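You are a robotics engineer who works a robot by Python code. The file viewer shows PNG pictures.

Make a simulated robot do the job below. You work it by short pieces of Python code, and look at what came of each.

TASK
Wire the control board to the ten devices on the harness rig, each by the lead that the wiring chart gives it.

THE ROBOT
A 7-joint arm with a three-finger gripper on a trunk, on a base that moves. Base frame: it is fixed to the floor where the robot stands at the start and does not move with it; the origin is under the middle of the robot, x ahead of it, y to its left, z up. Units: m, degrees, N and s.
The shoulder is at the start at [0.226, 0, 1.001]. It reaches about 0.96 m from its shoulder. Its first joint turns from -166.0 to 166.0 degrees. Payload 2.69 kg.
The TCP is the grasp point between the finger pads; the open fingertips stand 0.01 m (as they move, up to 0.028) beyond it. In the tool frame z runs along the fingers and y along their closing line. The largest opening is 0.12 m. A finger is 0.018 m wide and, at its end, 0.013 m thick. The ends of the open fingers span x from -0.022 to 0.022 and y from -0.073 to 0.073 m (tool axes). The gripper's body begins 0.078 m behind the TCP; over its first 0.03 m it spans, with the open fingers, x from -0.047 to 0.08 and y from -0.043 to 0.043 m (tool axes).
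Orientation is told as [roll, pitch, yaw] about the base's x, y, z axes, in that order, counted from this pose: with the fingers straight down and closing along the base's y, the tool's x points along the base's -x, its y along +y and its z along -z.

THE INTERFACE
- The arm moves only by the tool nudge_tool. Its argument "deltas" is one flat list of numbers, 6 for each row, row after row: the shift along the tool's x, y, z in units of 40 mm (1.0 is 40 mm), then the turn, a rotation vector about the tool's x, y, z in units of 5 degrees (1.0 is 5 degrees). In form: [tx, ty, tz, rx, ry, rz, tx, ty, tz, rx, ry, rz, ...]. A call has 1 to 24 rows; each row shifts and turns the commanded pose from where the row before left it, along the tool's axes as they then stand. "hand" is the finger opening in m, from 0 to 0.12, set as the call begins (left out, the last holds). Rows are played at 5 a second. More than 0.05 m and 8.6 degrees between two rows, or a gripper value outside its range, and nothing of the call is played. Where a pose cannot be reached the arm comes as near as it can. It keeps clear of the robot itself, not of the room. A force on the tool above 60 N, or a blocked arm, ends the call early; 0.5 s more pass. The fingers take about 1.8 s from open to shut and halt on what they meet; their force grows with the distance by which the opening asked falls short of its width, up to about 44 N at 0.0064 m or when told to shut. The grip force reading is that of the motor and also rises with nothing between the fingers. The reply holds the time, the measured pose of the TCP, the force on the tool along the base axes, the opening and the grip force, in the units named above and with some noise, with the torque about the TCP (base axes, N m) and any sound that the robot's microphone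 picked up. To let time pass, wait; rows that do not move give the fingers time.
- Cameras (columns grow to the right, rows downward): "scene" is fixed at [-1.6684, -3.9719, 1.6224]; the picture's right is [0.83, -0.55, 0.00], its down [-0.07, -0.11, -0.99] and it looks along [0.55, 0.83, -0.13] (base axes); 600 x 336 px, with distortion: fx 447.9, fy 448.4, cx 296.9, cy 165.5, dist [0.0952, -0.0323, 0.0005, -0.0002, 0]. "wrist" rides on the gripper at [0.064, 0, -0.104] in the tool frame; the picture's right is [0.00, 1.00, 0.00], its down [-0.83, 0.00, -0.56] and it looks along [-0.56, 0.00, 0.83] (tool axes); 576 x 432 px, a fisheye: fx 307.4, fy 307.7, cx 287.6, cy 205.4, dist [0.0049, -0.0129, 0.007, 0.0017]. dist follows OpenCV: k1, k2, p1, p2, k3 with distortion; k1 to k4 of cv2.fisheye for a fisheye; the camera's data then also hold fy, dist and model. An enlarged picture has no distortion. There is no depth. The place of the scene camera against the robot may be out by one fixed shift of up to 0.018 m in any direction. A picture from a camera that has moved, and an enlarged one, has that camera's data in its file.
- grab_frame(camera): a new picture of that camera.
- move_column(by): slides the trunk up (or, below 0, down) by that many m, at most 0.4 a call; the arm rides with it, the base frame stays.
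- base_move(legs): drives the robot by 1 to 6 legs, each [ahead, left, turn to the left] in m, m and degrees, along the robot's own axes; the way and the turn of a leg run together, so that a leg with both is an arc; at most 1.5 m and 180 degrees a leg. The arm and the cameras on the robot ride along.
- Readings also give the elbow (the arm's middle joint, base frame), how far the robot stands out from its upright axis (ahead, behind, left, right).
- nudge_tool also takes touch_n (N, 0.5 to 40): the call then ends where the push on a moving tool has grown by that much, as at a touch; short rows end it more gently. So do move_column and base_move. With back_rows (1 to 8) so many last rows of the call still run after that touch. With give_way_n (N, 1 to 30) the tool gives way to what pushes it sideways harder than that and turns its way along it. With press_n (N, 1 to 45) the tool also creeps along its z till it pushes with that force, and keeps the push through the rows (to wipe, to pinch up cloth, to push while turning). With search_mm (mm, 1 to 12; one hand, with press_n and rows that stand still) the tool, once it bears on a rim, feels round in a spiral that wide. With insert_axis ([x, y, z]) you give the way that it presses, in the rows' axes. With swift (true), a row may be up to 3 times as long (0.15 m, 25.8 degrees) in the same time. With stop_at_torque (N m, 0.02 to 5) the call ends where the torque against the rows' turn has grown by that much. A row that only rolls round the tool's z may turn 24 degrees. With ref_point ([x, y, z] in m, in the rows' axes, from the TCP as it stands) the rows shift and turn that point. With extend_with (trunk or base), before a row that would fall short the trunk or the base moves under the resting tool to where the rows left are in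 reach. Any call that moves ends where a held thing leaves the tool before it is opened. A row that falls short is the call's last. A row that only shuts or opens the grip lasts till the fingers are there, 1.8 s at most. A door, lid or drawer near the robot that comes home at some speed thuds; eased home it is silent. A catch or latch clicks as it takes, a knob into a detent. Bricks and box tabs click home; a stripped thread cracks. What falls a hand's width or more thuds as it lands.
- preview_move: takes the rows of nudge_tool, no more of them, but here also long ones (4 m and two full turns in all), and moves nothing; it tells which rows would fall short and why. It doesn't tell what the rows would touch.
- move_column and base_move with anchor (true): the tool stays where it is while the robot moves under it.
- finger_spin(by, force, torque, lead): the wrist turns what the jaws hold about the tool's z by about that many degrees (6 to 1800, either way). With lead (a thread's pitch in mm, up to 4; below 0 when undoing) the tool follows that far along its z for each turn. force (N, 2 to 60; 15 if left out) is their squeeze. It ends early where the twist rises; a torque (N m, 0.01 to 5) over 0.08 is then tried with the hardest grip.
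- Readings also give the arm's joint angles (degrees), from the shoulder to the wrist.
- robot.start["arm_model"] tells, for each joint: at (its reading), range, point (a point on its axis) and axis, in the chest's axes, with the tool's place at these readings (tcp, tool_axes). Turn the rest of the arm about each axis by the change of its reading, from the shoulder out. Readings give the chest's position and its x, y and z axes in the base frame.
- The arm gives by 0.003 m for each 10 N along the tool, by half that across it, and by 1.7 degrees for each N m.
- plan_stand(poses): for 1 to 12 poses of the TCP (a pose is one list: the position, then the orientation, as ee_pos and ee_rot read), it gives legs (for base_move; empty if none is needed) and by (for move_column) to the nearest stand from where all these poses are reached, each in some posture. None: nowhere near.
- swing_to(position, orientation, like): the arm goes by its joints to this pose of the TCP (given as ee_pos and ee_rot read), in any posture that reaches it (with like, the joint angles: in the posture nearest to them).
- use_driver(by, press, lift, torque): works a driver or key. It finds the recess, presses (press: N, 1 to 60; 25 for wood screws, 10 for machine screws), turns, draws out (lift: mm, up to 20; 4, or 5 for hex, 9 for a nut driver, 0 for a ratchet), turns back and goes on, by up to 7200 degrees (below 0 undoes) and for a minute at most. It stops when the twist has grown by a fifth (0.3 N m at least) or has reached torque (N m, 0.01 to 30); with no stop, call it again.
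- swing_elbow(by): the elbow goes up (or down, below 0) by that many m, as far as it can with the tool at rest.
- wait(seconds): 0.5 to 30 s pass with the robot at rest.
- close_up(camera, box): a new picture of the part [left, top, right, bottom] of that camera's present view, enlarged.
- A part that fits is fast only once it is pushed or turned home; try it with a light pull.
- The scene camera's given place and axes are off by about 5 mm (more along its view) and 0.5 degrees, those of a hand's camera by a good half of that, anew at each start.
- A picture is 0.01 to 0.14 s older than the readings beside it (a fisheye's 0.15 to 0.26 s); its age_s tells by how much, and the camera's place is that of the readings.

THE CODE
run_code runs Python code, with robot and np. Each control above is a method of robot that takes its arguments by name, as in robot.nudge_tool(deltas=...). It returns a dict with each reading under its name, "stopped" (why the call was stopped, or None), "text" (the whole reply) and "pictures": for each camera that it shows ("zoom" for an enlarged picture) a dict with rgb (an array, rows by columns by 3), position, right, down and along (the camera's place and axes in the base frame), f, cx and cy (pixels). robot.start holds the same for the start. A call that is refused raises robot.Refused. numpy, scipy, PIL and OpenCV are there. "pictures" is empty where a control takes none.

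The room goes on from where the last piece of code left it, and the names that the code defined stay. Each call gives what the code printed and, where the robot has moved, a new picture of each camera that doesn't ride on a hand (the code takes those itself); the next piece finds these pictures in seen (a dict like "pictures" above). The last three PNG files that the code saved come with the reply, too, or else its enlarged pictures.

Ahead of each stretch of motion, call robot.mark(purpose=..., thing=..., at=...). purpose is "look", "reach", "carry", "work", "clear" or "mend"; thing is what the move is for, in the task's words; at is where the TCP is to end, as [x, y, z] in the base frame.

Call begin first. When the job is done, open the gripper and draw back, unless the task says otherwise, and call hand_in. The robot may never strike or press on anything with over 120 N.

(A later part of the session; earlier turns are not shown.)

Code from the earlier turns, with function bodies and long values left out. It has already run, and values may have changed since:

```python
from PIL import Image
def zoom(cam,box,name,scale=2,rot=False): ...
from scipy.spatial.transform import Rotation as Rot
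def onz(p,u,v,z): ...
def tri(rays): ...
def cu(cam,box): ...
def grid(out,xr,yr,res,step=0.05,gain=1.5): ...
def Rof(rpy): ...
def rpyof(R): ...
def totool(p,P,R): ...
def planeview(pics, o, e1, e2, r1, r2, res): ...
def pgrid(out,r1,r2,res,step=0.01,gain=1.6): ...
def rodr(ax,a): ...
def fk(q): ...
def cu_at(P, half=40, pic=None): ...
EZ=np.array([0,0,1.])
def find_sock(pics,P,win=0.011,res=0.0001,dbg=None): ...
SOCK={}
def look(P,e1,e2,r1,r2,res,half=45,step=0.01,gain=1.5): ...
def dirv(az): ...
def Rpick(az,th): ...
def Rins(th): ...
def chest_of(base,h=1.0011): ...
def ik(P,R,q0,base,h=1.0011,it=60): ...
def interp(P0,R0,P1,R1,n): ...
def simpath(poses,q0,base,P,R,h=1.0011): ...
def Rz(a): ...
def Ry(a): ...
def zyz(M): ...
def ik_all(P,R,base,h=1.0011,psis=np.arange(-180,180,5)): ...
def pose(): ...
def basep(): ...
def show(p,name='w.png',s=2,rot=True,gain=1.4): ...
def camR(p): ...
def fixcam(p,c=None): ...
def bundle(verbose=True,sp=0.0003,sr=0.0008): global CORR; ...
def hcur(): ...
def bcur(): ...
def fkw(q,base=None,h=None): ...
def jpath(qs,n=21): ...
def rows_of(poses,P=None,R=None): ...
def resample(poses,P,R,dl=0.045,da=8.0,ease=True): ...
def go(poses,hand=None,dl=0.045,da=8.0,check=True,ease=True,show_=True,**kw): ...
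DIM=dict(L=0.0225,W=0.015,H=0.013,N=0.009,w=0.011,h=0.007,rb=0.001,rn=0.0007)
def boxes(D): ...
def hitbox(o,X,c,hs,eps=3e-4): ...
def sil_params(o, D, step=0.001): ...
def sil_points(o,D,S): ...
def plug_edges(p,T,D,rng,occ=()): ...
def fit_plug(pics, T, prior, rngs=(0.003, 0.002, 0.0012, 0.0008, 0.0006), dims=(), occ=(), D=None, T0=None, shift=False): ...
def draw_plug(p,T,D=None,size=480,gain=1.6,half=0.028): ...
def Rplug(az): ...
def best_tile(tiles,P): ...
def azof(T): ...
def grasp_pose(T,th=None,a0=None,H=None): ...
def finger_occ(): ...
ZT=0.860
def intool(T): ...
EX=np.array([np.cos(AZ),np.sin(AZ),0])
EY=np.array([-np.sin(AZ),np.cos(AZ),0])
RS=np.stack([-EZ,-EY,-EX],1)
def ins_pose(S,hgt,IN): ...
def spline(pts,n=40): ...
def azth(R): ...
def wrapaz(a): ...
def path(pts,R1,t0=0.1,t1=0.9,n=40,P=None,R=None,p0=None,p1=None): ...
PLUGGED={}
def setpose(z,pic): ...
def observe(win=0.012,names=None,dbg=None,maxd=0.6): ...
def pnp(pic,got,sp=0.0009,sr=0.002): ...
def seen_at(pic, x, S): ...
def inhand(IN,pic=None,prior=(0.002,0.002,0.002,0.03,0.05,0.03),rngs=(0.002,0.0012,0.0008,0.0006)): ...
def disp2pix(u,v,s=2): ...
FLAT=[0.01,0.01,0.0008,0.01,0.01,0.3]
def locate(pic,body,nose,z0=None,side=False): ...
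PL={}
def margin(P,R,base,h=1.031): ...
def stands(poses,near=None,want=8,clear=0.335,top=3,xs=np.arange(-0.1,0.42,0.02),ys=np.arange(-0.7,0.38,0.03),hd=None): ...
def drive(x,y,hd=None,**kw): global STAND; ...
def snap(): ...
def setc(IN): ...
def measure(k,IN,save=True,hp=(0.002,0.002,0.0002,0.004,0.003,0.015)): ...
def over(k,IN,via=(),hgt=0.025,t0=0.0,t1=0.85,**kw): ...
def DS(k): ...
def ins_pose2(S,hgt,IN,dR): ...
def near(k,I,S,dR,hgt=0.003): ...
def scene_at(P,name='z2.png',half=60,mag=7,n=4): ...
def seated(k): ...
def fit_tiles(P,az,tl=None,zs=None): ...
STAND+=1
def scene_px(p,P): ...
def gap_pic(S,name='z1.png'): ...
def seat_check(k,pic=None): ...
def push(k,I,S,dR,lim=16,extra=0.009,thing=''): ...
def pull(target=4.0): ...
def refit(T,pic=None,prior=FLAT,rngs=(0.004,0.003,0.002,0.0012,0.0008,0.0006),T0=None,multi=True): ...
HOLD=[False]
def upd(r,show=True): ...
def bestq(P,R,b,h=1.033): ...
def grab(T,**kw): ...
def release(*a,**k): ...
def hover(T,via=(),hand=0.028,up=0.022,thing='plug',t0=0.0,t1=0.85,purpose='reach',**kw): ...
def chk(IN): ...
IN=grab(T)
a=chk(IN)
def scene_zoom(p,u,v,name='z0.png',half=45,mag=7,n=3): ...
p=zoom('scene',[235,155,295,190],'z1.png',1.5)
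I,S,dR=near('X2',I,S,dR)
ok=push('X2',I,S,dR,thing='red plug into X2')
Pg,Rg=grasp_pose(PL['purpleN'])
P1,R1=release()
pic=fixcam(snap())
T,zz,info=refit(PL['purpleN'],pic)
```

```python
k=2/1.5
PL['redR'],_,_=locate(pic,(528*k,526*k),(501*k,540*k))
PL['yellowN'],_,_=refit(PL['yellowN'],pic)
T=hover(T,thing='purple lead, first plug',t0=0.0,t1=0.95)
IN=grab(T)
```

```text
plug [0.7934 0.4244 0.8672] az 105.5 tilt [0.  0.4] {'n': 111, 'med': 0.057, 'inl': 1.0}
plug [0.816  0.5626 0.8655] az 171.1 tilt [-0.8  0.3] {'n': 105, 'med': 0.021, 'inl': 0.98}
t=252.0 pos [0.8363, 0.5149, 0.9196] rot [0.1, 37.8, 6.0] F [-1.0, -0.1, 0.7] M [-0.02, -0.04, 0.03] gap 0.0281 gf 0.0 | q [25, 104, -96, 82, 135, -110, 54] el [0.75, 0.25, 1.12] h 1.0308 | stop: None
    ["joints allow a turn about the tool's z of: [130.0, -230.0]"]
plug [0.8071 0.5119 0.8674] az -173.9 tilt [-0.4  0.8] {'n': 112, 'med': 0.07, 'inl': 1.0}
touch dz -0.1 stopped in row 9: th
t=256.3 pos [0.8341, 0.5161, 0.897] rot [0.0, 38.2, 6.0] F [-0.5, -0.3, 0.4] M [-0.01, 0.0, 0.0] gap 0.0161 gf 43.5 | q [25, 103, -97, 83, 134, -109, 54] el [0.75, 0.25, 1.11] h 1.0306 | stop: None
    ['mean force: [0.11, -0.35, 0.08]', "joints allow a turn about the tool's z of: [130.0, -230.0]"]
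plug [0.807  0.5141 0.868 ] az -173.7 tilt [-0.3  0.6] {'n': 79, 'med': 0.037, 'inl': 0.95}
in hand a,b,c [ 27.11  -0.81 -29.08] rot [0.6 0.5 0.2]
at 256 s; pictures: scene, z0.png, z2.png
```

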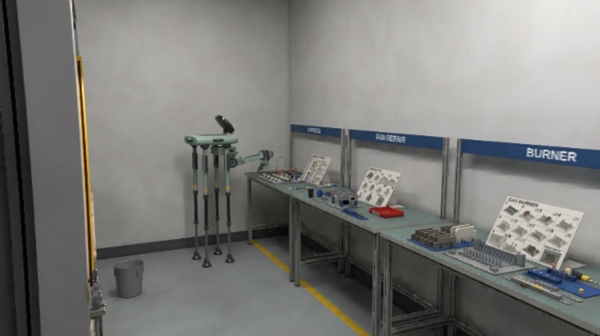

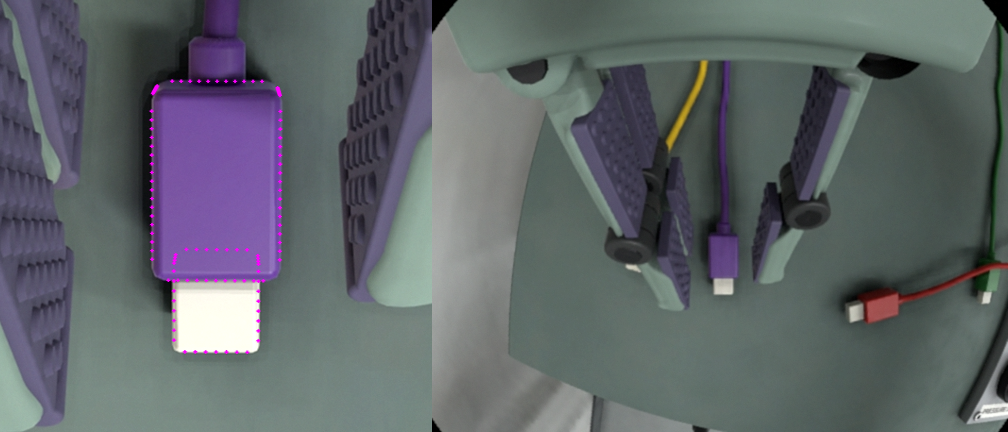

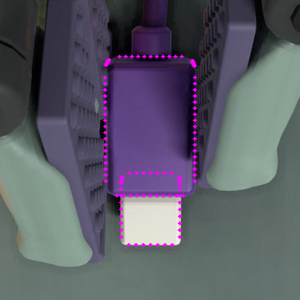

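```python
robot.mark(purpose='carry',thing='purple lead to the diverter',at=ins_pose(SOCK['div'],-0.01,IN)[0].tolist())
Pc,Rc=pose()
r=go(path([Pc+[0.004,0,0.05],[0.86,0.52,1.08],[0.94,0.53,1.25],[0.90,0.52,1.38]],Rpick(92,70),0.08,0.9),dl=0.04)
r=upd(robot.wait(seconds=1.0),False)
a=chk(IN)
b=bcur()
r=upd(robot.base_move(legs=[[-0.19,-0.10,0],[0.0,-0.64,0]]));STAND+=1
print(bcur());Image.fromarray(np.hstack([a,chk(IN)])).save('z0.png')
p=zoom('scene',[235,115,345,195],'z1.png',1.6)
```

```text
t=258.2 pos [0.8587, 0.5204, 1.0854] rot [0.2, 49.5, -28.8] F [0.7, -0.1, 0.0] M [-0.02, 0.01, 0.03] gap 0.0001 gf 35.9 | q [30, 107, -82, 68, 155, -114, 88] el [0.73, 0.23, 1.14] h 1.031 | stop: stopped in row 8: the held thing left the tool; the commanded pose is now the measured one
    ["joints allow a turn about the tool's z of: [90.0, -260.0]", 'stopped in row 8: the held thing left the tool; the commanded pose is now the measured one']
Traceback (most recent call last):
  File "code85", line 4, in <module>
    r=go(path([Pc+[0.004,0,0.05],[0.86,0.52,1.08],[0.94,0.53,1.25],[0.90,0.52,1.38]],Rpick(92,70),0.08,0.9),dl=0.04)
  File "code19", line 23, in go
    r=upd(robot.nudge_tool(deltas=rows_of(ps[i:i+per],P,R),**a),show_)
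  File "code71", line 6, in upd
    if HOLD[0] and r['finger_gap']<0.012: HOLD[0]=False;raise RuntimeError('plug lost')
                                                        ^^^^^^^^^^^^^^^^^^^^^^^^^^^^^^^
RuntimeError: plug lost
at 258 s; pictures: scene
```

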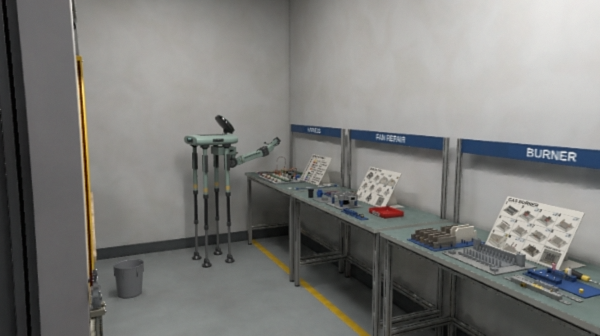

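```python
r=upd(robot.wait(seconds=1.0))
pic=fixcam(snap());show(pic,s=1.5)
p=zoom('scene',[235,150,295,185],'z1.png',2)
```

```text
t=259.2 pos [0.8603, 0.5196, 1.0833] rot [0.1, 49.4, -28.7] F [0.5, 0.0, 0.2] M [0.0, -0.01, -0.03] gap 0.0001 gf 35.3 | q [30, 107, -82, 68, 155, -114, 88] el [0.73, 0.23, 1.14] h 1.031 | stop: None
    ['mean force: [0.14, -0.02, -0.09]']
at 259 s; pictures: scene, w.png, z1.png
```

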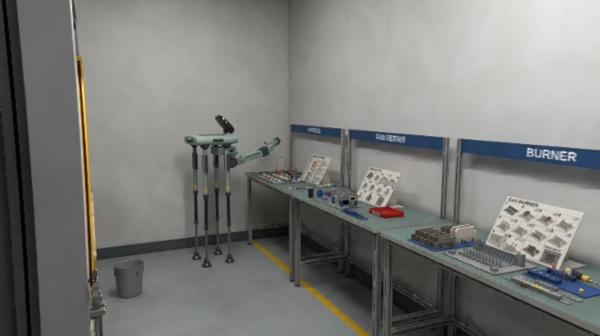

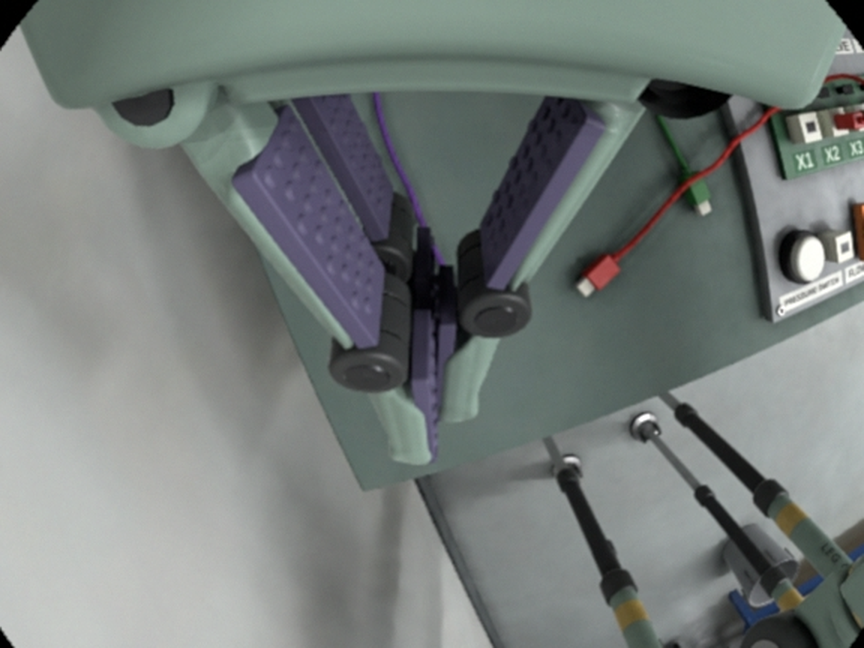

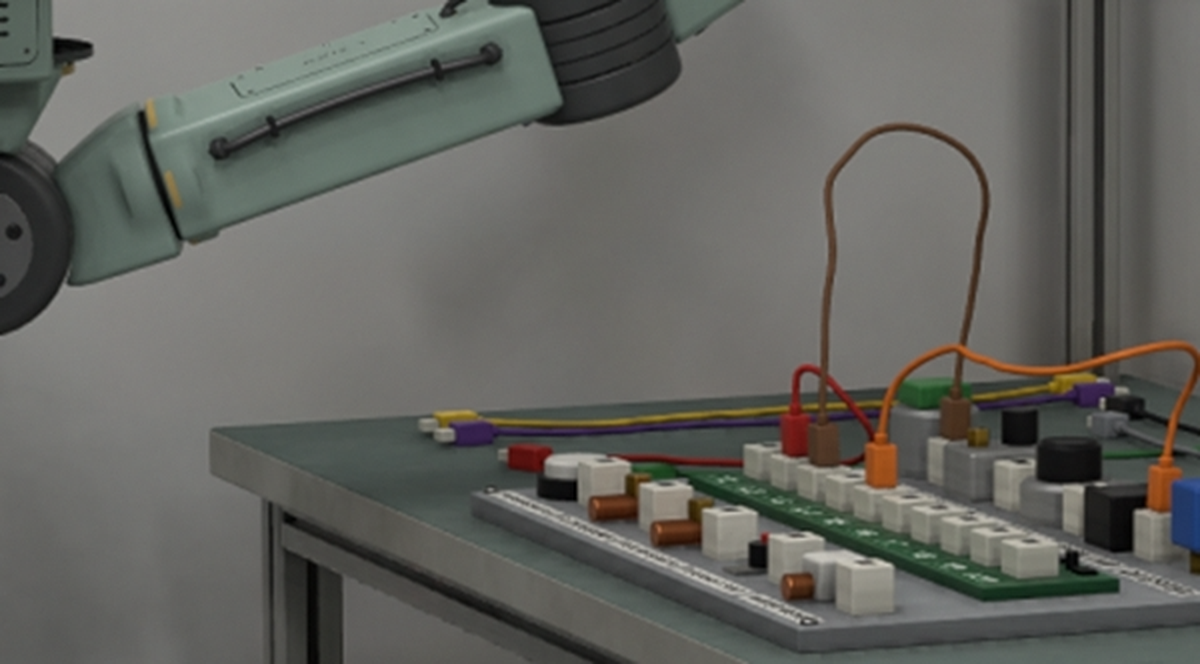

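```python
TH=35.;A0=-0.029
def innom(th): 
    c,s=np.cos(np.radians(th)),np.sin(np.radians(th));return np.array([[c,0,s],[0,-1,0],[s,0,-c]])
IN_NOM=(np.array([0.0055,0.0009,0.040]),innom(TH))
T=hover(PL['purpleN'][0:1]+(Rplug(186),),thing='purple lead, first plug',purpose='mend',t0=0,t1=0.8)
pic=fixcam(snap());F28=setpose(cu('wrist',[225,95,355,225]),pic)
```

```text
t=261.1 pos [0.8335, 0.5165, 0.9182] rot [0.1, 35.3, 6.2] F [0.0, 0.0, 0.3] M [0.01, 0.01, -0.02] gap 0.028 gf 0.1 | q [27, 103, -93, 84, 132, -110, 56] el [0.75, 0.24, 1.11] h 1.0289 | stop: None
    ["joints allow a turn about the tool's z of: [130.0, -230.0]"]
plug [0.8036 0.5224 0.866 ] az 174.9 tilt [0. 0.] {'n': 107, 'med': 0.077, 'inl': 0.98}
at 262 s; pictures: scene, z0.png
```

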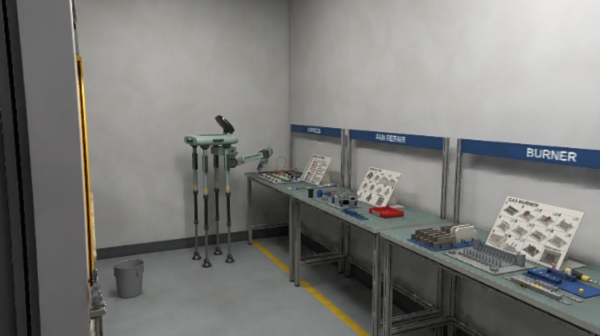

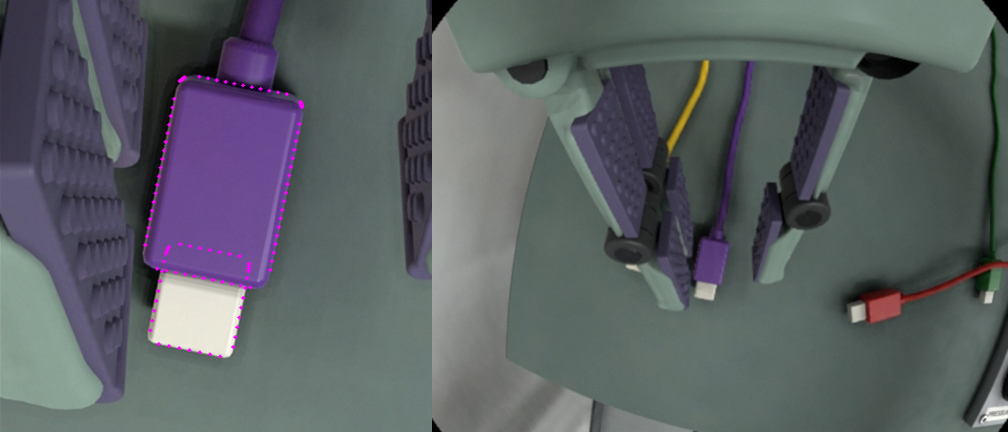

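```python
GRIP=0.0123
def grab(T,press=0.0012,**kw):
    Pg,Rg=grasp_pose(T,**kw);Pg=Pg-0.0009*Rg[:,1];Pc,Rc=pose()
    ps=interp(Pc,Rc,Pg+[0,0,0.015],Rg,max(1,int(np.degrees(Rot.from_matrix(Rc.T@Rg).magnitude())/4+0.99)))+interp(Pg+[0,0,0.015],Rg,Pg+[0,0,0.004],Rg,2)+interp(Pg+[0,0,0.004],Rg,Pg-[0,0,0.006],Rg,11)
    r=upd(robot.nudge_tool(deltas=rows_of(ps),touch_n=2.5),False)
    dz=r['ee_pos'][2]-Pg[2];print('touch dz %.1f'%(dz*1e3),(r['stopped'] or 'NO TOUCH')[:20])
    if dz>0.003 or not r['stopped']:
        show(snap(),'z0.png',1.5);raise RuntimeError('touch is off')
    Pc,Rc=pose()
    r=upd(robot.nudge_tool(deltas=rows_of([(Pc-press*EZ,Rc)])+[0.]*18,hand=GRIP))
    pic=fixcam(snap());T4,z,info=refit(T,pic,prior=[0.003,0.003,0.001,0.02,0.01,0.1],rngs=(0.003,0.002,0.0012,0.0008,0.0006))
    I=intool(T4);print('in hand a,b,c',(I[0]@IN_NOM[1]*1e3).round(2),'rot',np.degrees(Rot.from_matrix(IN_NOM[1].T@I[1]).as_rotvec()).round(1))
    Image.fromarray(draw_plug(z,T4,size=300)).save('z2.png')
    assert 0.014<r['finger_gap']<0.0178
    HOLD[0]=True
    return (I[0],IN_NOM[1])
IN=grab(T)
pic=fixcam(snap());F16=setpose(cu('wrist',[225,95,355,225]),pic)
Image.fromarray(np.clip(np.hstack([F28['rgb'][::-1,::-1],F16['rgb'][::-1,::-1]])*1.6,0,255).astype(np.uint8)).save('z0.png')
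scene_at(T[0]+[0.015,0,0.01],'z1.png',half=45,mag=8,n=6)
```

```text
touch dz 0.2 stopped in row 12: t
t=265.4 pos [0.8297, 0.5197, 0.8958] rot [-0.2, 35.0, -5.4] F [-1.0, 0.0, 2.1] M [-0.03, 0.05, -0.01] gap 0.0161 gf 20.4 | q [30, 102, -94, 88, 134, -102, 65] el [0.74, 0.23, 1.1] h 1.031 | stop: None
    ['mean force: [-0.07, 0.18, 0.43]', "joints allow a turn about the tool's z of: [120.0, -240.0]"]
plug [0.8039 0.523  0.8668] az 174.5 tilt [ 0.1 -0.6] {'n': 79, 'med': 0.037, 'inl': 1.0}
in hand a,b,c [ 26.01  -0.97 -29.04] rot [-0.8 -0.  -0.2]
at 265 s; pictures: scene, z2.png, z0.png, z1.png
```

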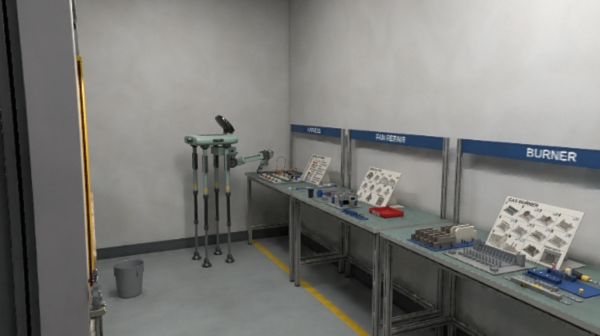

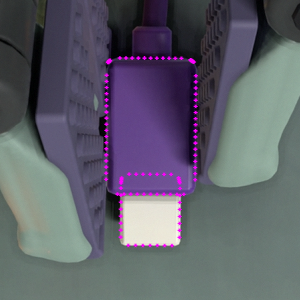

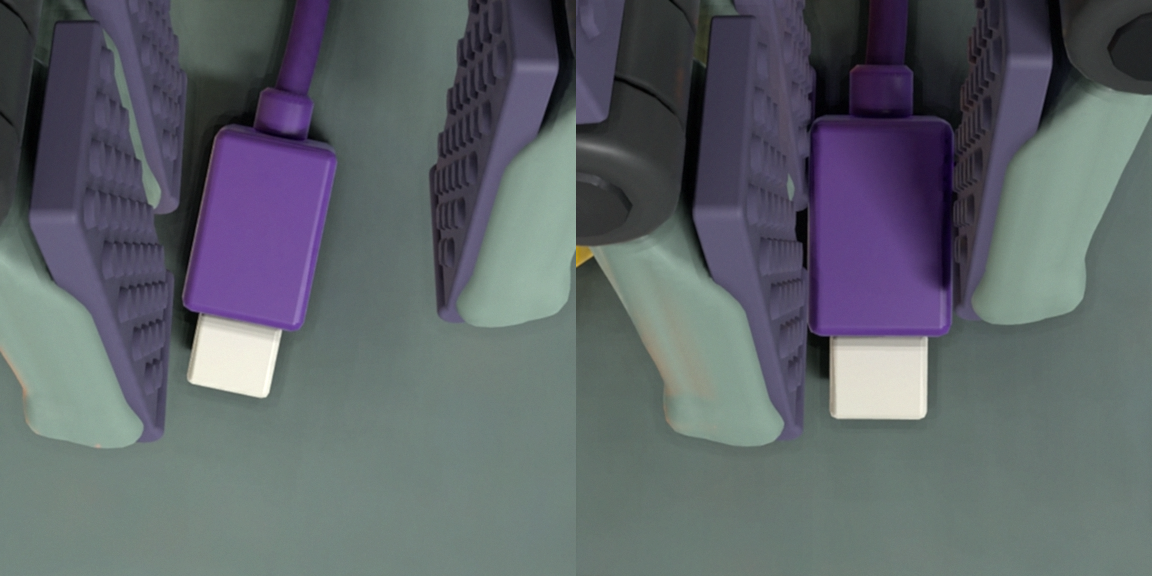

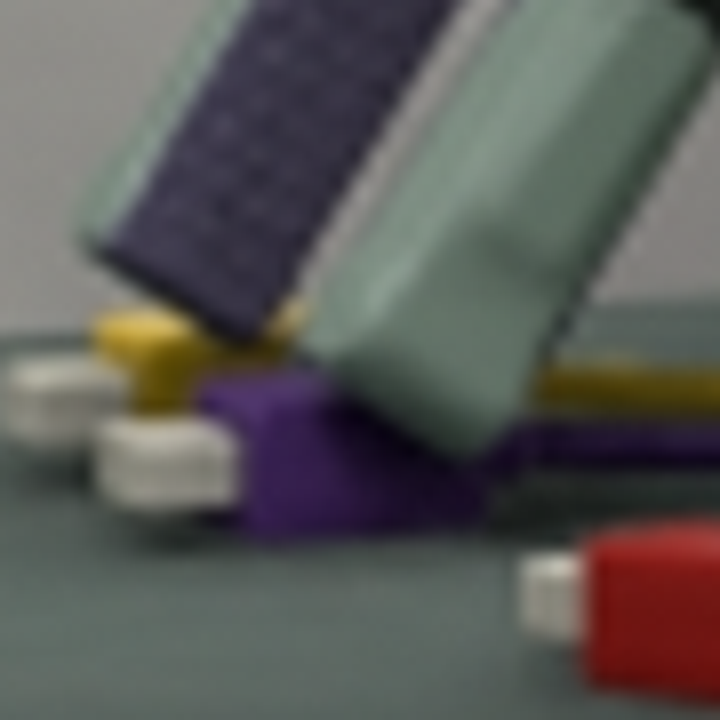

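```python
CNOM=-0.0290
robot.mark(purpose='carry',thing='purple lead to the diverter',at=ins_pose(SOCK['div'],-0.01,IN)[0].tolist())
a=chk(IN);Pc,Rc=pose()
r=go([(Pc+[0.002,0,0.012],Rc),(Pc+[0.006,0,0.06],Rc)],dl=0.015)
b=chk(IN)
r=go(path([[0.86,0.52,1.08],[0.94,0.53,1.25],[0.90,0.52,1.38]],Rpick(92,67),0.0,0.9),dl=0.03,da=6)
r=upd(robot.wait(seconds=1.0),False)
Image.fromarray(np.hstack([a,b,chk(IN)])).save('z0.png')
p=zoom('scene',[215,115,325,195],'z1.png',1.6)
```

```text
in hand [ 4.67  1.05 38.61] rot [-1.4 -0.1 -0.4] {'n': 79, 'med': 0.043, 'inl': 1.0}
t=267.0 pos [0.8362, 0.5201, 0.9567] rot [-0.2, 34.9, -5.6] F [0.2, -0.2, -0.1] M [-0.03, -0.03, 0.01] gap 0.0161 gf 20.6 | q [29, 106, -90, 84, 138, -108, 66] el [0.74, 0.23, 1.13] h 1.0296 | stop: None
    ["joints allow a turn about the tool's z of: [120.0, -240.0]"]
in hand [ 4.11  0.73 40.18] rot [-0.  -1.2  0.2] {'n': 79, 'med': 0.029, 'inl': 0.97}
t=271.2 pos [0.8993, 0.5204, 1.3809] rot [-0.3, 67.2, -88.3] F [0.0, 0.2, 0.7] M [-0.01, -0.06, -0.04] gap 0.0161 gf 20.0 | q [33, 112, -41, 58, 137, -91, 149] el [0.7, 0.21, 1.19] h 1.0294 | stop: None
    ["joints allow a turn about the tool's z of: [30.0, -330.0]"]
in hand [ 3.92  0.94 39.74] rot [-0.9  1.   0.1] {'n': 79, 'med': 0.028, 'inl': 0.99}
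at 273 s; pictures: scene, z0.png, z1.png
```

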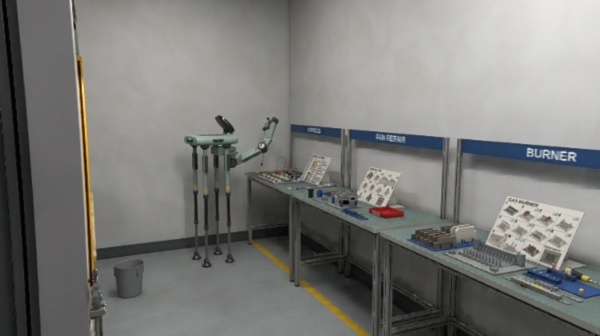

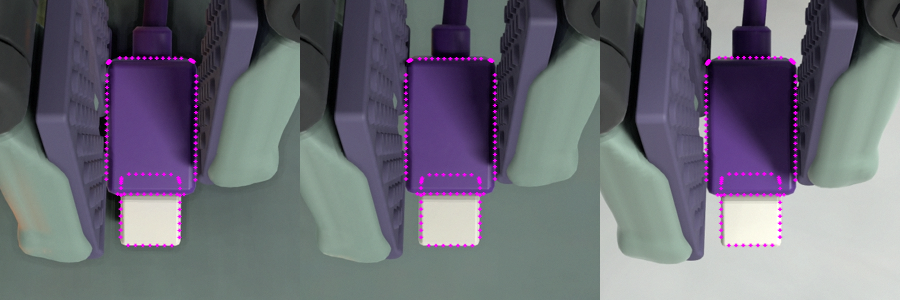

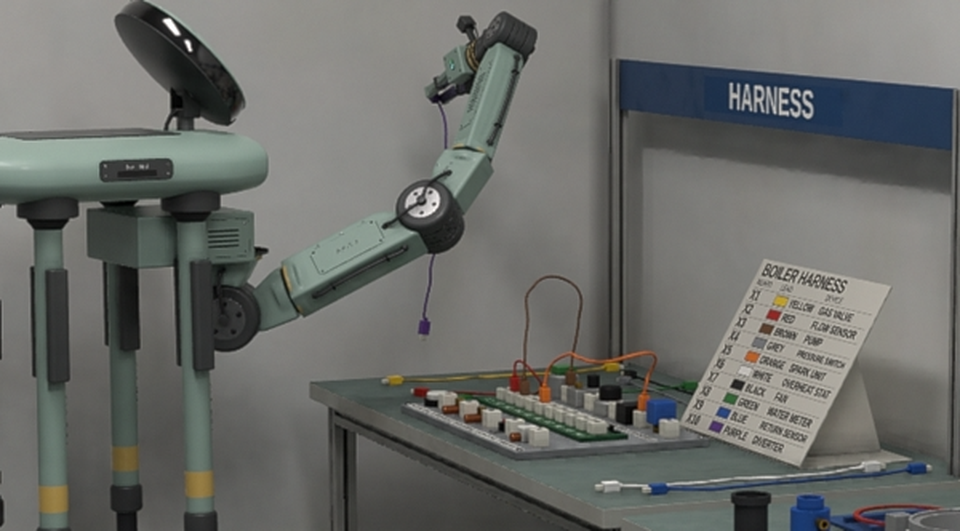

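```python
r=upd(robot.base_move(legs=[[-0.19,-0.10,0],[0.0,-0.64,0]]));STAND+=1
print(bcur())
r=go(path([[0.69,-0.34,1.37],[0.685,-0.42,1.32]],Rpick(81,67),0,1),dl=0.03)
r=upd(robot.wait(seconds=3.0),False)
pic=fixcam(snap());show(pic,s=1.3)
p=zoom('scene',[260,135,340,200],'z1.png',2)
print([scene_px(p,P)*2 for P in([0.67,-0.48,0.86],[0.67,-0.48,0.90])])
```

```text
t=282.5 pos [0.7127, -0.2187, 1.3786] rot [-0.4, 67.2, -87.7] F [-0.4, -0.1, -0.2] M [0.02, 0.01, 0.02] gap 0.0161 gf 20.5 | q [33, 112, -41, 58, 137, -91, 148] el [0.52, -0.53, 1.19] h 1.0298 | stop: None
[ 0.0047 -0.3787  0.8537]
t=285.1 pos [0.6825, -0.4232, 1.3183] rot [0.1, 67.1, -98.7] F [0.1, 0.1, 0.4] M [-0.03, 0.01, 0.0] gap 0.0161 gf 20.5 | q [57, 99, -33, 72, 137, -97, 149] el [0.44, -0.66, 1.12] h 1.0311 | stop: None
    ["joints allow a turn about the tool's z of: [40.0, -330.0]"]
[array([558.5716, 537.8381]), array([558.5995, 495.4557])]
at 289 s; pictures: scene, w.png, z1.png
```

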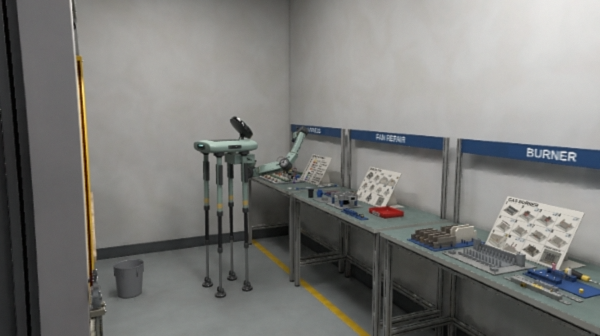

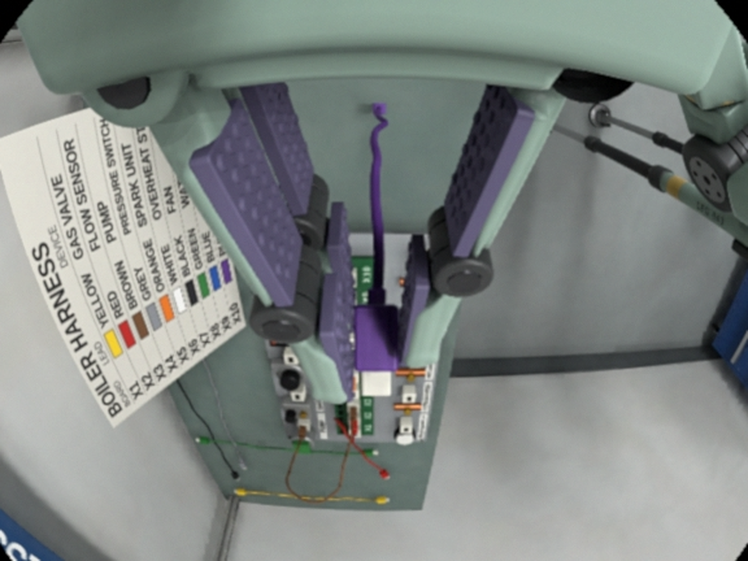

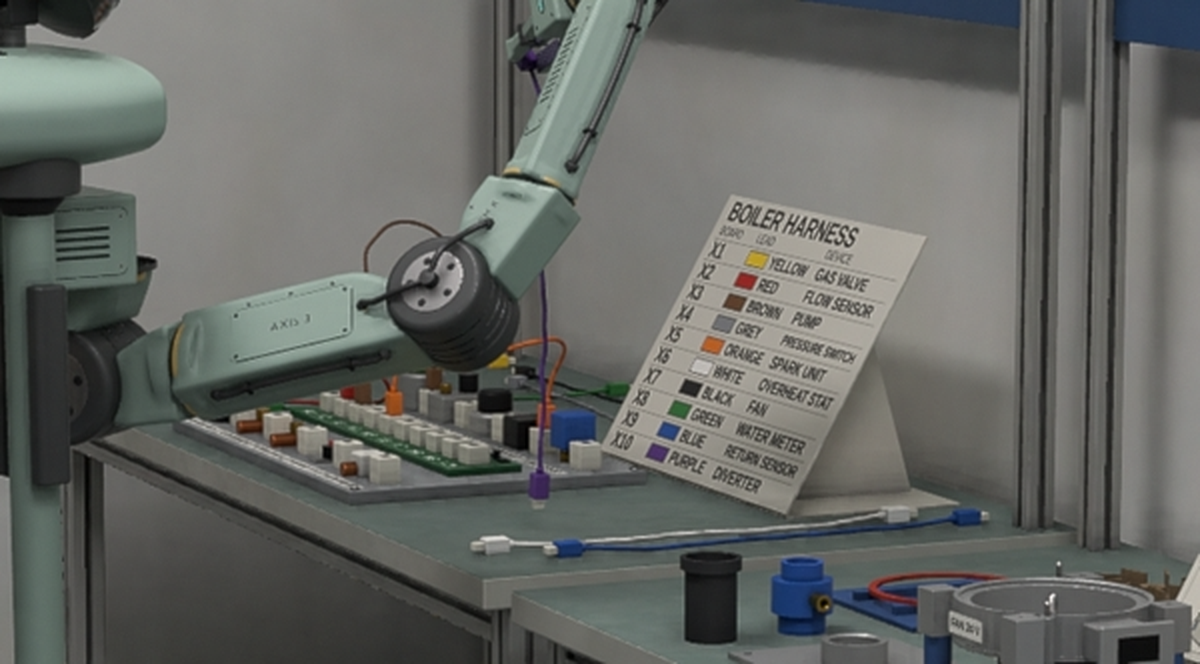

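```python
r=go(path([[0.69,-0.355,1.268],[0.698,-0.285,1.205],[0.706,-0.21,1.11],[0.715,-0.13,1.01],[0.722,-0.075,0.98]],Rpick(83,38),0.2,0.8),dl=0.025)
r=upd(robot.wait(seconds=0.5),False)
pic=fixcam(snap());show(pic,s=1.3)
p=zoom('scene',[275,155,335,195],'z1.png',1.6)
```

```text
t=295.0 pos [0.7259, -0.0727, 0.9798] rot [-0.3, 38.0, -97.3] F [0.2, 0.2, -0.6] M [-0.01, -0.04, 0.06] gap 0.0161 gf 20.4 | q [31, 94, -73, 99, 105, -69, 167] el [0.56, -0.53, 1.06] h 1.0275 | stop: None
    ["joints allow a turn about the tool's z of: [20.0, -340.0]"]
at 295 s; pictures: scene, w.png, z1.png
```

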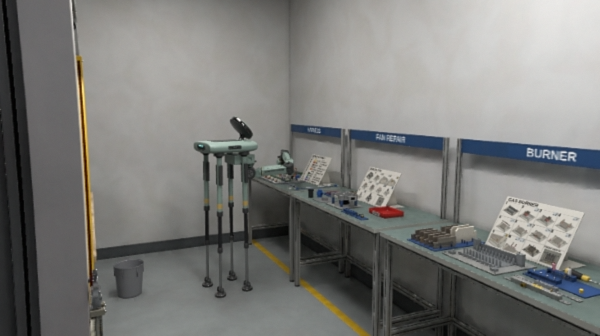

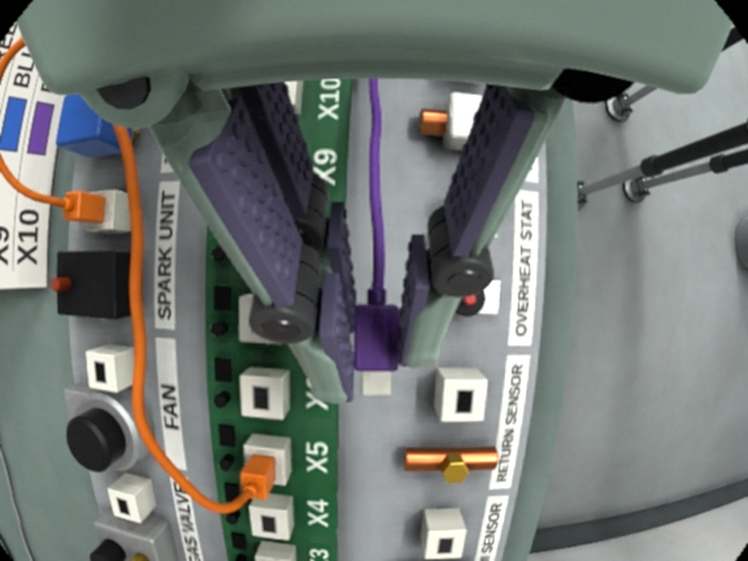

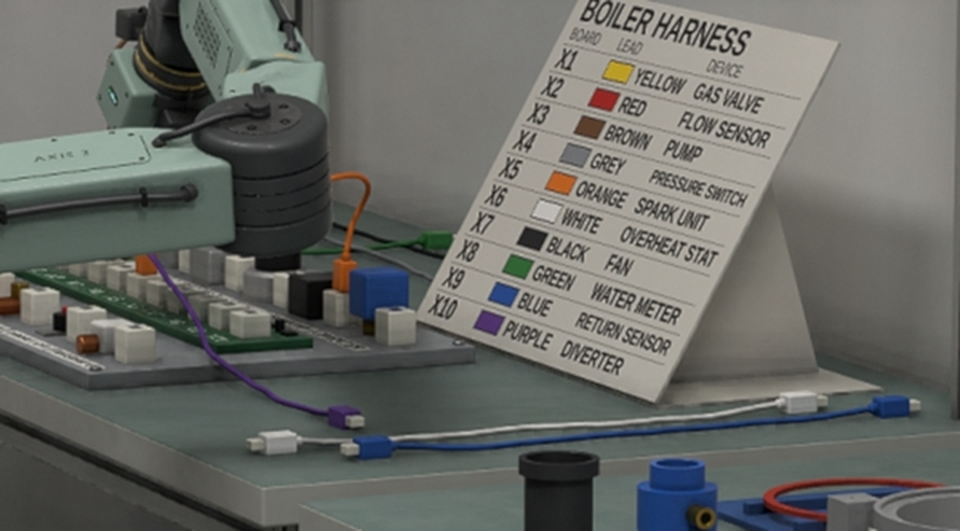

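```python
print([onz(pic,*disp2pix(u,v,1.3),0.985) for u,v in[(140,400),(137,250),(122,130),(20,45)]])
Pi,Ri=ins_pose(SOCK['div'],0.025,IN)
r=go(path([[0.72,-0.16,0.995],[0.76,-0.255,0.995],Pi+[-0.01,-0.012,0.015],Pi],Ri,0.0,0.75),dl=0.03,da=7)
r=upd(robot.wait(seconds=0.5),False)
IN=setc(IN)
I,S,dR=measure('div',IN)
p=zoom('scene',[275,155,335,195],'z1.png',1.6)
```

```text
[array([ 0.8098, -0.0495,  0.985 ]), array([ 0.8007, -0.0989,  0.985 ]), array([ 0.8053, -0.1417,  0.985 ]), array([ 0.8734, -0.2083,  0.985 ])]
t=300.2 pos [0.8366, -0.2324, 0.9602] rot [-0.3, -55.4, -9.0] F [-1.0, -0.4, 1.0] M [-0.01, -0.02, 0.02] gap 0.0161 gf 20.3 | q [36, 105, -90, 113, 48, -85, 93] el [0.54, -0.55, 1.13] h 1.0293 | stop: None
    ["joints allow a turn about the tool's z of: [210.0, -270.0]"]
in hand [ 4.62  1.05 38.68] rot [-0.  -0.  -0.3] {'n': 80, 'med': 0.041, 'inl': 0.96}
pnp ['fan', 'div'] [0. 0.] | block-pnp [ 0.3  -0.03 -0.54] 86 0.94 | tip-pnp [-1.08 -2.08 25.82]
at 301 s; pictures: scene, z0.png, z1.png
```

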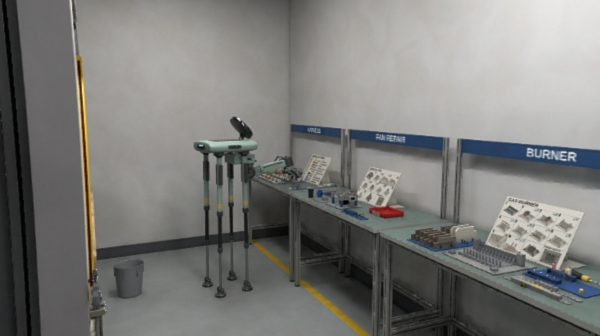

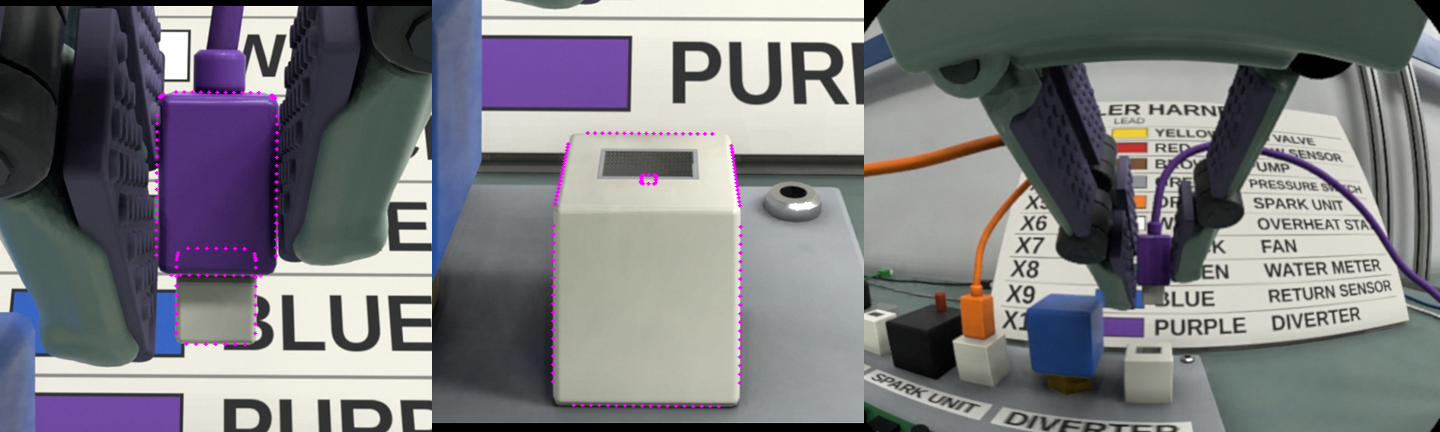

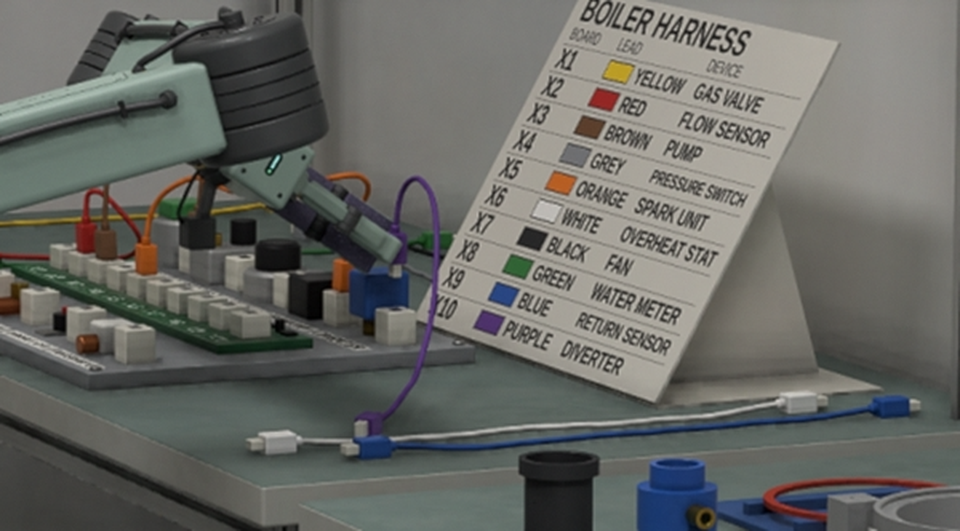

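```python
def near(k,I,S,dR,hgt=0.003,hand=0.0):
    r=go([ins_pose2(S,hgt,I,dR)],dl=0.008,check=False,show_=False,hand=hand)
    r=upd(robot.wait(seconds=0.5),False)
    return measure(k,I)
I,S,dR=near('div',I,S,dR)
ok=push('div',I,S,dR,thing='purple plug into the diverter');print(ok)
if ok: PLUGGED['div']='purple';f=pull()
p=zoom('scene',[280,175,320,197],'z2.png',1.3)
```

```text
in hand [ 4.57  1.1  38.69] rot [-0.  -0.  -0.2] {'n': 80, 'med': 0.03, 'inl': 1.0}
pnp [] None | block-pnp [0.22 0.6  0.32] 79 1.0 | tip-pnp [0.63 1.17 5.32]
t=307.0 pos [0.8384, -0.2298, 0.9256] rot [-0.7, -56.4, -8.7] F [-3.3, -1.6, 2.5] M [-0.06, 0.05, -0.06] gap 0.0161 gf 44.1 | q [35, 102, -94, 114, 43, -84, 96] el [0.54, -0.54, 1.11] h 1.0292 | stop: stopped in row 18: the force on the tool changed by as much as was asked; the commanded pose now lies on the row's line, as far along as the tool got
    ["joints allow a turn about the tool's z of: [230.0, -280.0]", 'heard: snap', "stopped in row 18: the force on the tool changed by as much as was asked; the commanded pose now lies on the row's line, as far along as the tool got"]
tip depth mm 10.6
True
pull 1.4 N after 2.5 mm []
pull 2.7 N after 1.0 mm []
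at 310 s; pictures: scene, z0.png, z1.png, z2.png
```

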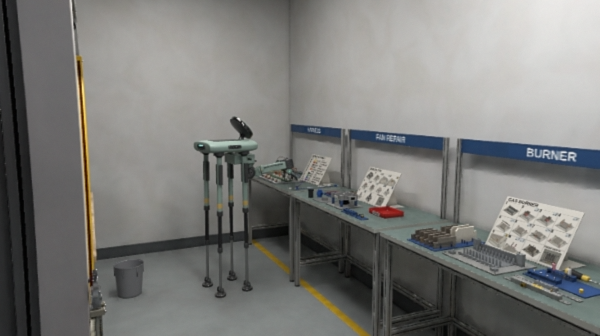

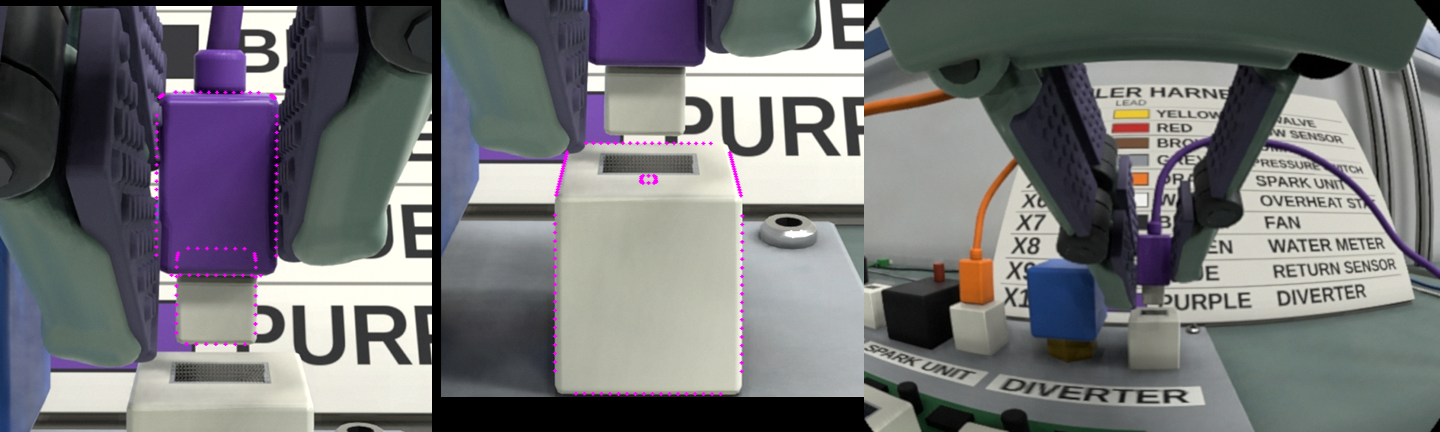

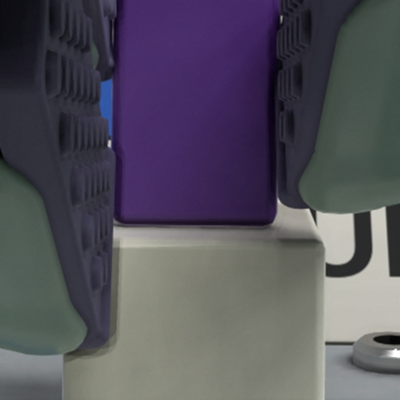

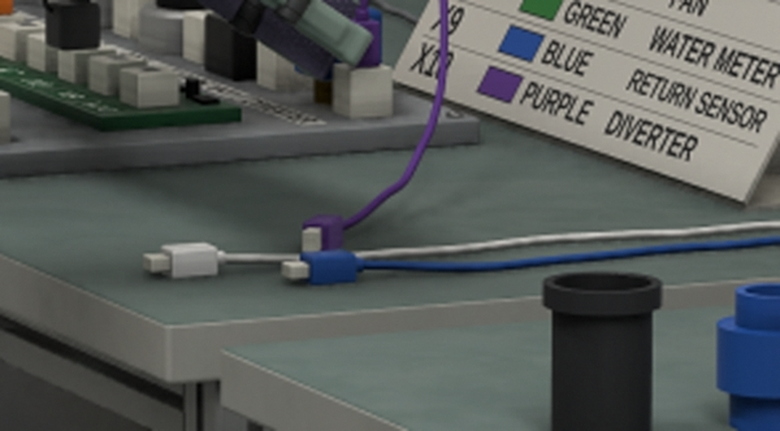

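```python
P1,R1=release(hand=0.021)
robot.mark(purpose='reach',thing='purple lead, second plug',at=[0.69,-0.49,0.9])
pp=[(P1,R1)]+path([[0.73,-0.27,1.0],[0.63,-0.40,1.03]],Rpick(220,8),0.0,1.0,P=P1,R=R1)
r=go(pp)
r=upd(robot.wait(seconds=0.5),False)
pic=fixcam(snap());show(pic)
```

```text
t=313.7 pos [0.6302, -0.4005, 1.031] rot [-0.1, 7.6, 40.3] F [-0.1, 0.0, -0.1] M [0.04, 0.01, 0.0] gap 0.0206 gf 0.0 | q [61, 111, -69, 107, 119, -110, 15] el [0.42, -0.64, 1.17] h 1.029 | stop: None
    ["joints allow a turn about the tool's z of: [160.0, -190.0]"]
at 314 s; pictures: scene, w.png
```

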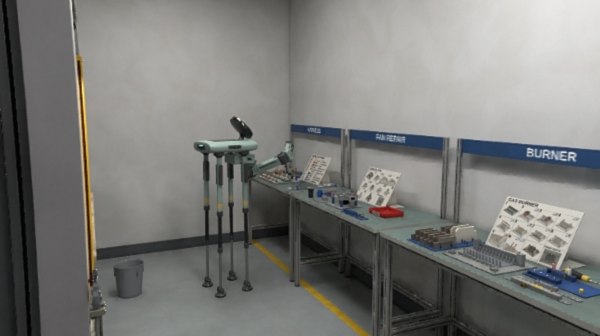

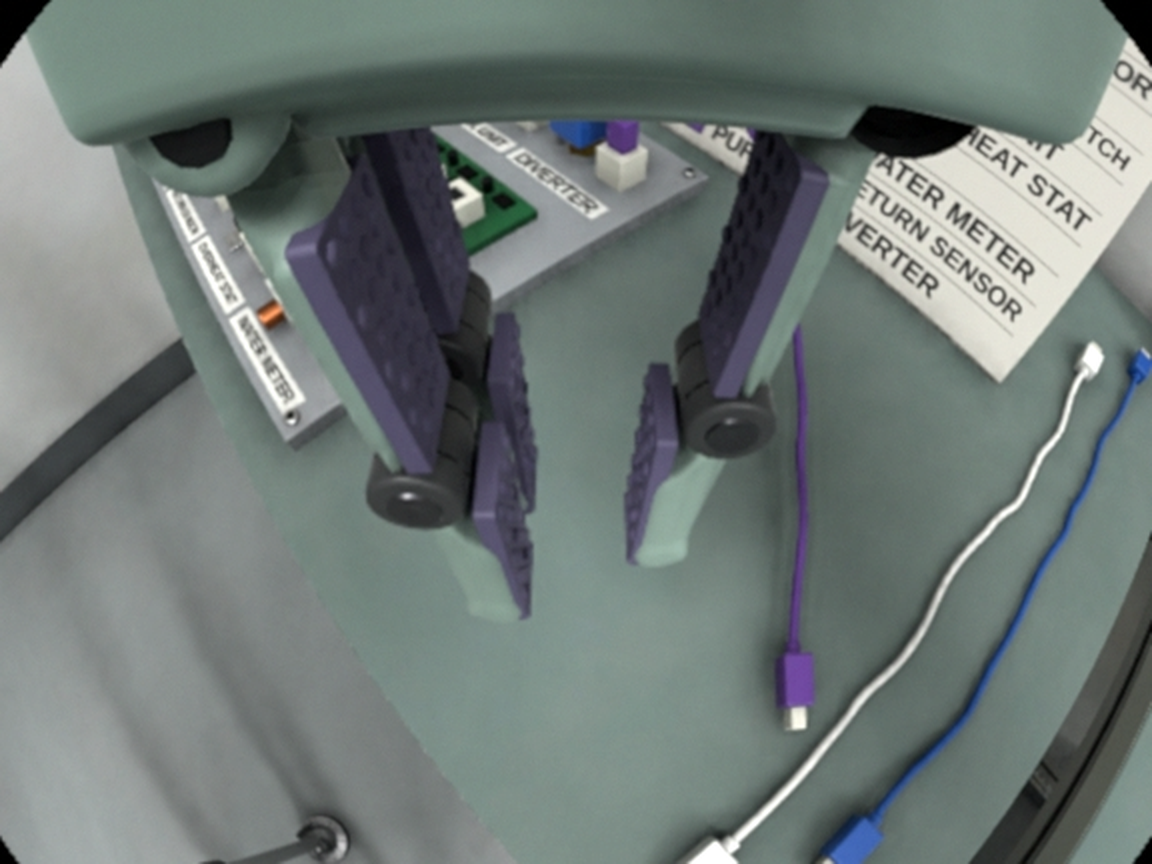

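```python
RS_FLAT=RS.copy()
def setmode(side=False,th=None,lean=None):
    global TH,A0,IN_NOM,CNOM,GRIP,RS
    DIM.update(dict(W=0.013,H=0.016,w=0.007,h=0.0108) if side else dict(W=0.016,H=0.013,w=0.0108,h=0.007))
    TH=th or (40. if side else 35.);t=np.radians(TH)
    A0=-max(0.027,(DIM['H']/2+0.012)/np.tan(t)+0.003)
    CNOM=-(0.022*np.sin(t)+0.028*np.cos(t))+DIM['H']/2;GRIP=DIM['W']-0.0037
    M=innom(TH);IN_NOM=(M@np.array([-0.022*np.cos(t)+0.0288*np.sin(t)-A0,-0.0009,CNOM]),M)
    c=lean if lean is not None else (-EY if side else -EX);RS=np.stack([-EZ,np.cross(c,-EZ),c],1)
    print('TH',TH,'A0',round(A0,4),'CNOM',round(CNOM,4))
setmode(True)
def locate(pic,body,nose,prior=FLAT):
    z0=ZT+DIM['H']/2
    b=onz(pic,*disp2pix(*body),z0);n=onz(pic,*disp2pix(*nose),z0+0.001);n[2]=z0
    az=np.degrees(np.arctan2(*(n-b)[[1,0]]))
    return refit((b+0.012*dirv(az),Rplug(az)),pic,prior=prior)
T,z,info=locate(pic,(796,679),(796,717),prior=[0.01,0.01,0.001,0.15,0.1,0.3])
Image.fromarray(draw_plug(z,T,size=400)).save('z0.png')
Pg,Rg=grasp_pose(T)
for b in[bcur(),(0.05,-0.25,0),(0.08,-0.15,0)]:
    print(b);bestq(Pg,Rg,b);bestq(Pg+[0,0,0.03],Rg,b);bestq(*ins_pose(SOCK['X10'],-0.01,IN_NOM),b)
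```

```text
TH 40.0 A0 -0.027 CNOM -0.0276
plug [ 0.6598 -0.5004  0.8682] az -142.2 tilt [ 0.4 -2.6] {'n': 106, 'med': 0.038, 'inl': 0.99}
[ 0.0058 -0.3786  0.8595]
   [ 0.68 -0.48  0.9 ] [-142.   40.] -50 [  40.  120. -118.   87.  121. -107.   -4.] 4 [ 0.5  -0.55  1.2 ]
   [ 0.68 -0.48  0.93] [-142.   40.] -50 [  40.  122. -117.   86.  122. -110.   -6.] 2 [ 0.49 -0.55  1.21]
   [ 0.76 -0.21  0.93] [-99. -50.] -100 [ 53.  86. -80. 103. 115. -59. -36.] 38 [ 0.48 -0.64  1.01]
(0.05, -0.25, 0)
   [ 0.68 -0.48  0.9 ] [-142.   40.] -60 [  59.  115. -108.   93.  107. -111.  -12.] 4 [ 0.48 -0.52  1.17]
   [ 0.68 -0.48  0.93] [-142.   40.] -60 [  59.  117. -106.   92.  109. -114.  -13.] 1 [ 0.47 -0.51  1.19]
   [ 0.76 -0.21  0.93] [-99. -50.] -100 [ 70.  85. -80. 108. 124. -65. -48.] 39 [ 0.43 -0.58  1.01]
(0.08, -0.15, 0)
   [ 0.68 -0.48  0.9 ] [-142.   40.] -60 [  69.  114. -109.   92.  100. -109.  -23.] 6 [ 0.46 -0.45  1.17]
   [ 0.68 -0.48  0.93] [-142.   40.] -60 [  69.  116. -106.   91.  101. -112.  -25.] 3 [ 0.45 -0.44  1.18]
   [ 0.76 -0.21  0.93] [-99. -50.] -100 [ 81.  85. -80. 105. 130. -74. -59.] 34 [ 0.39 -0.5   1.01]
at 314 s; pictures: z0.png
```

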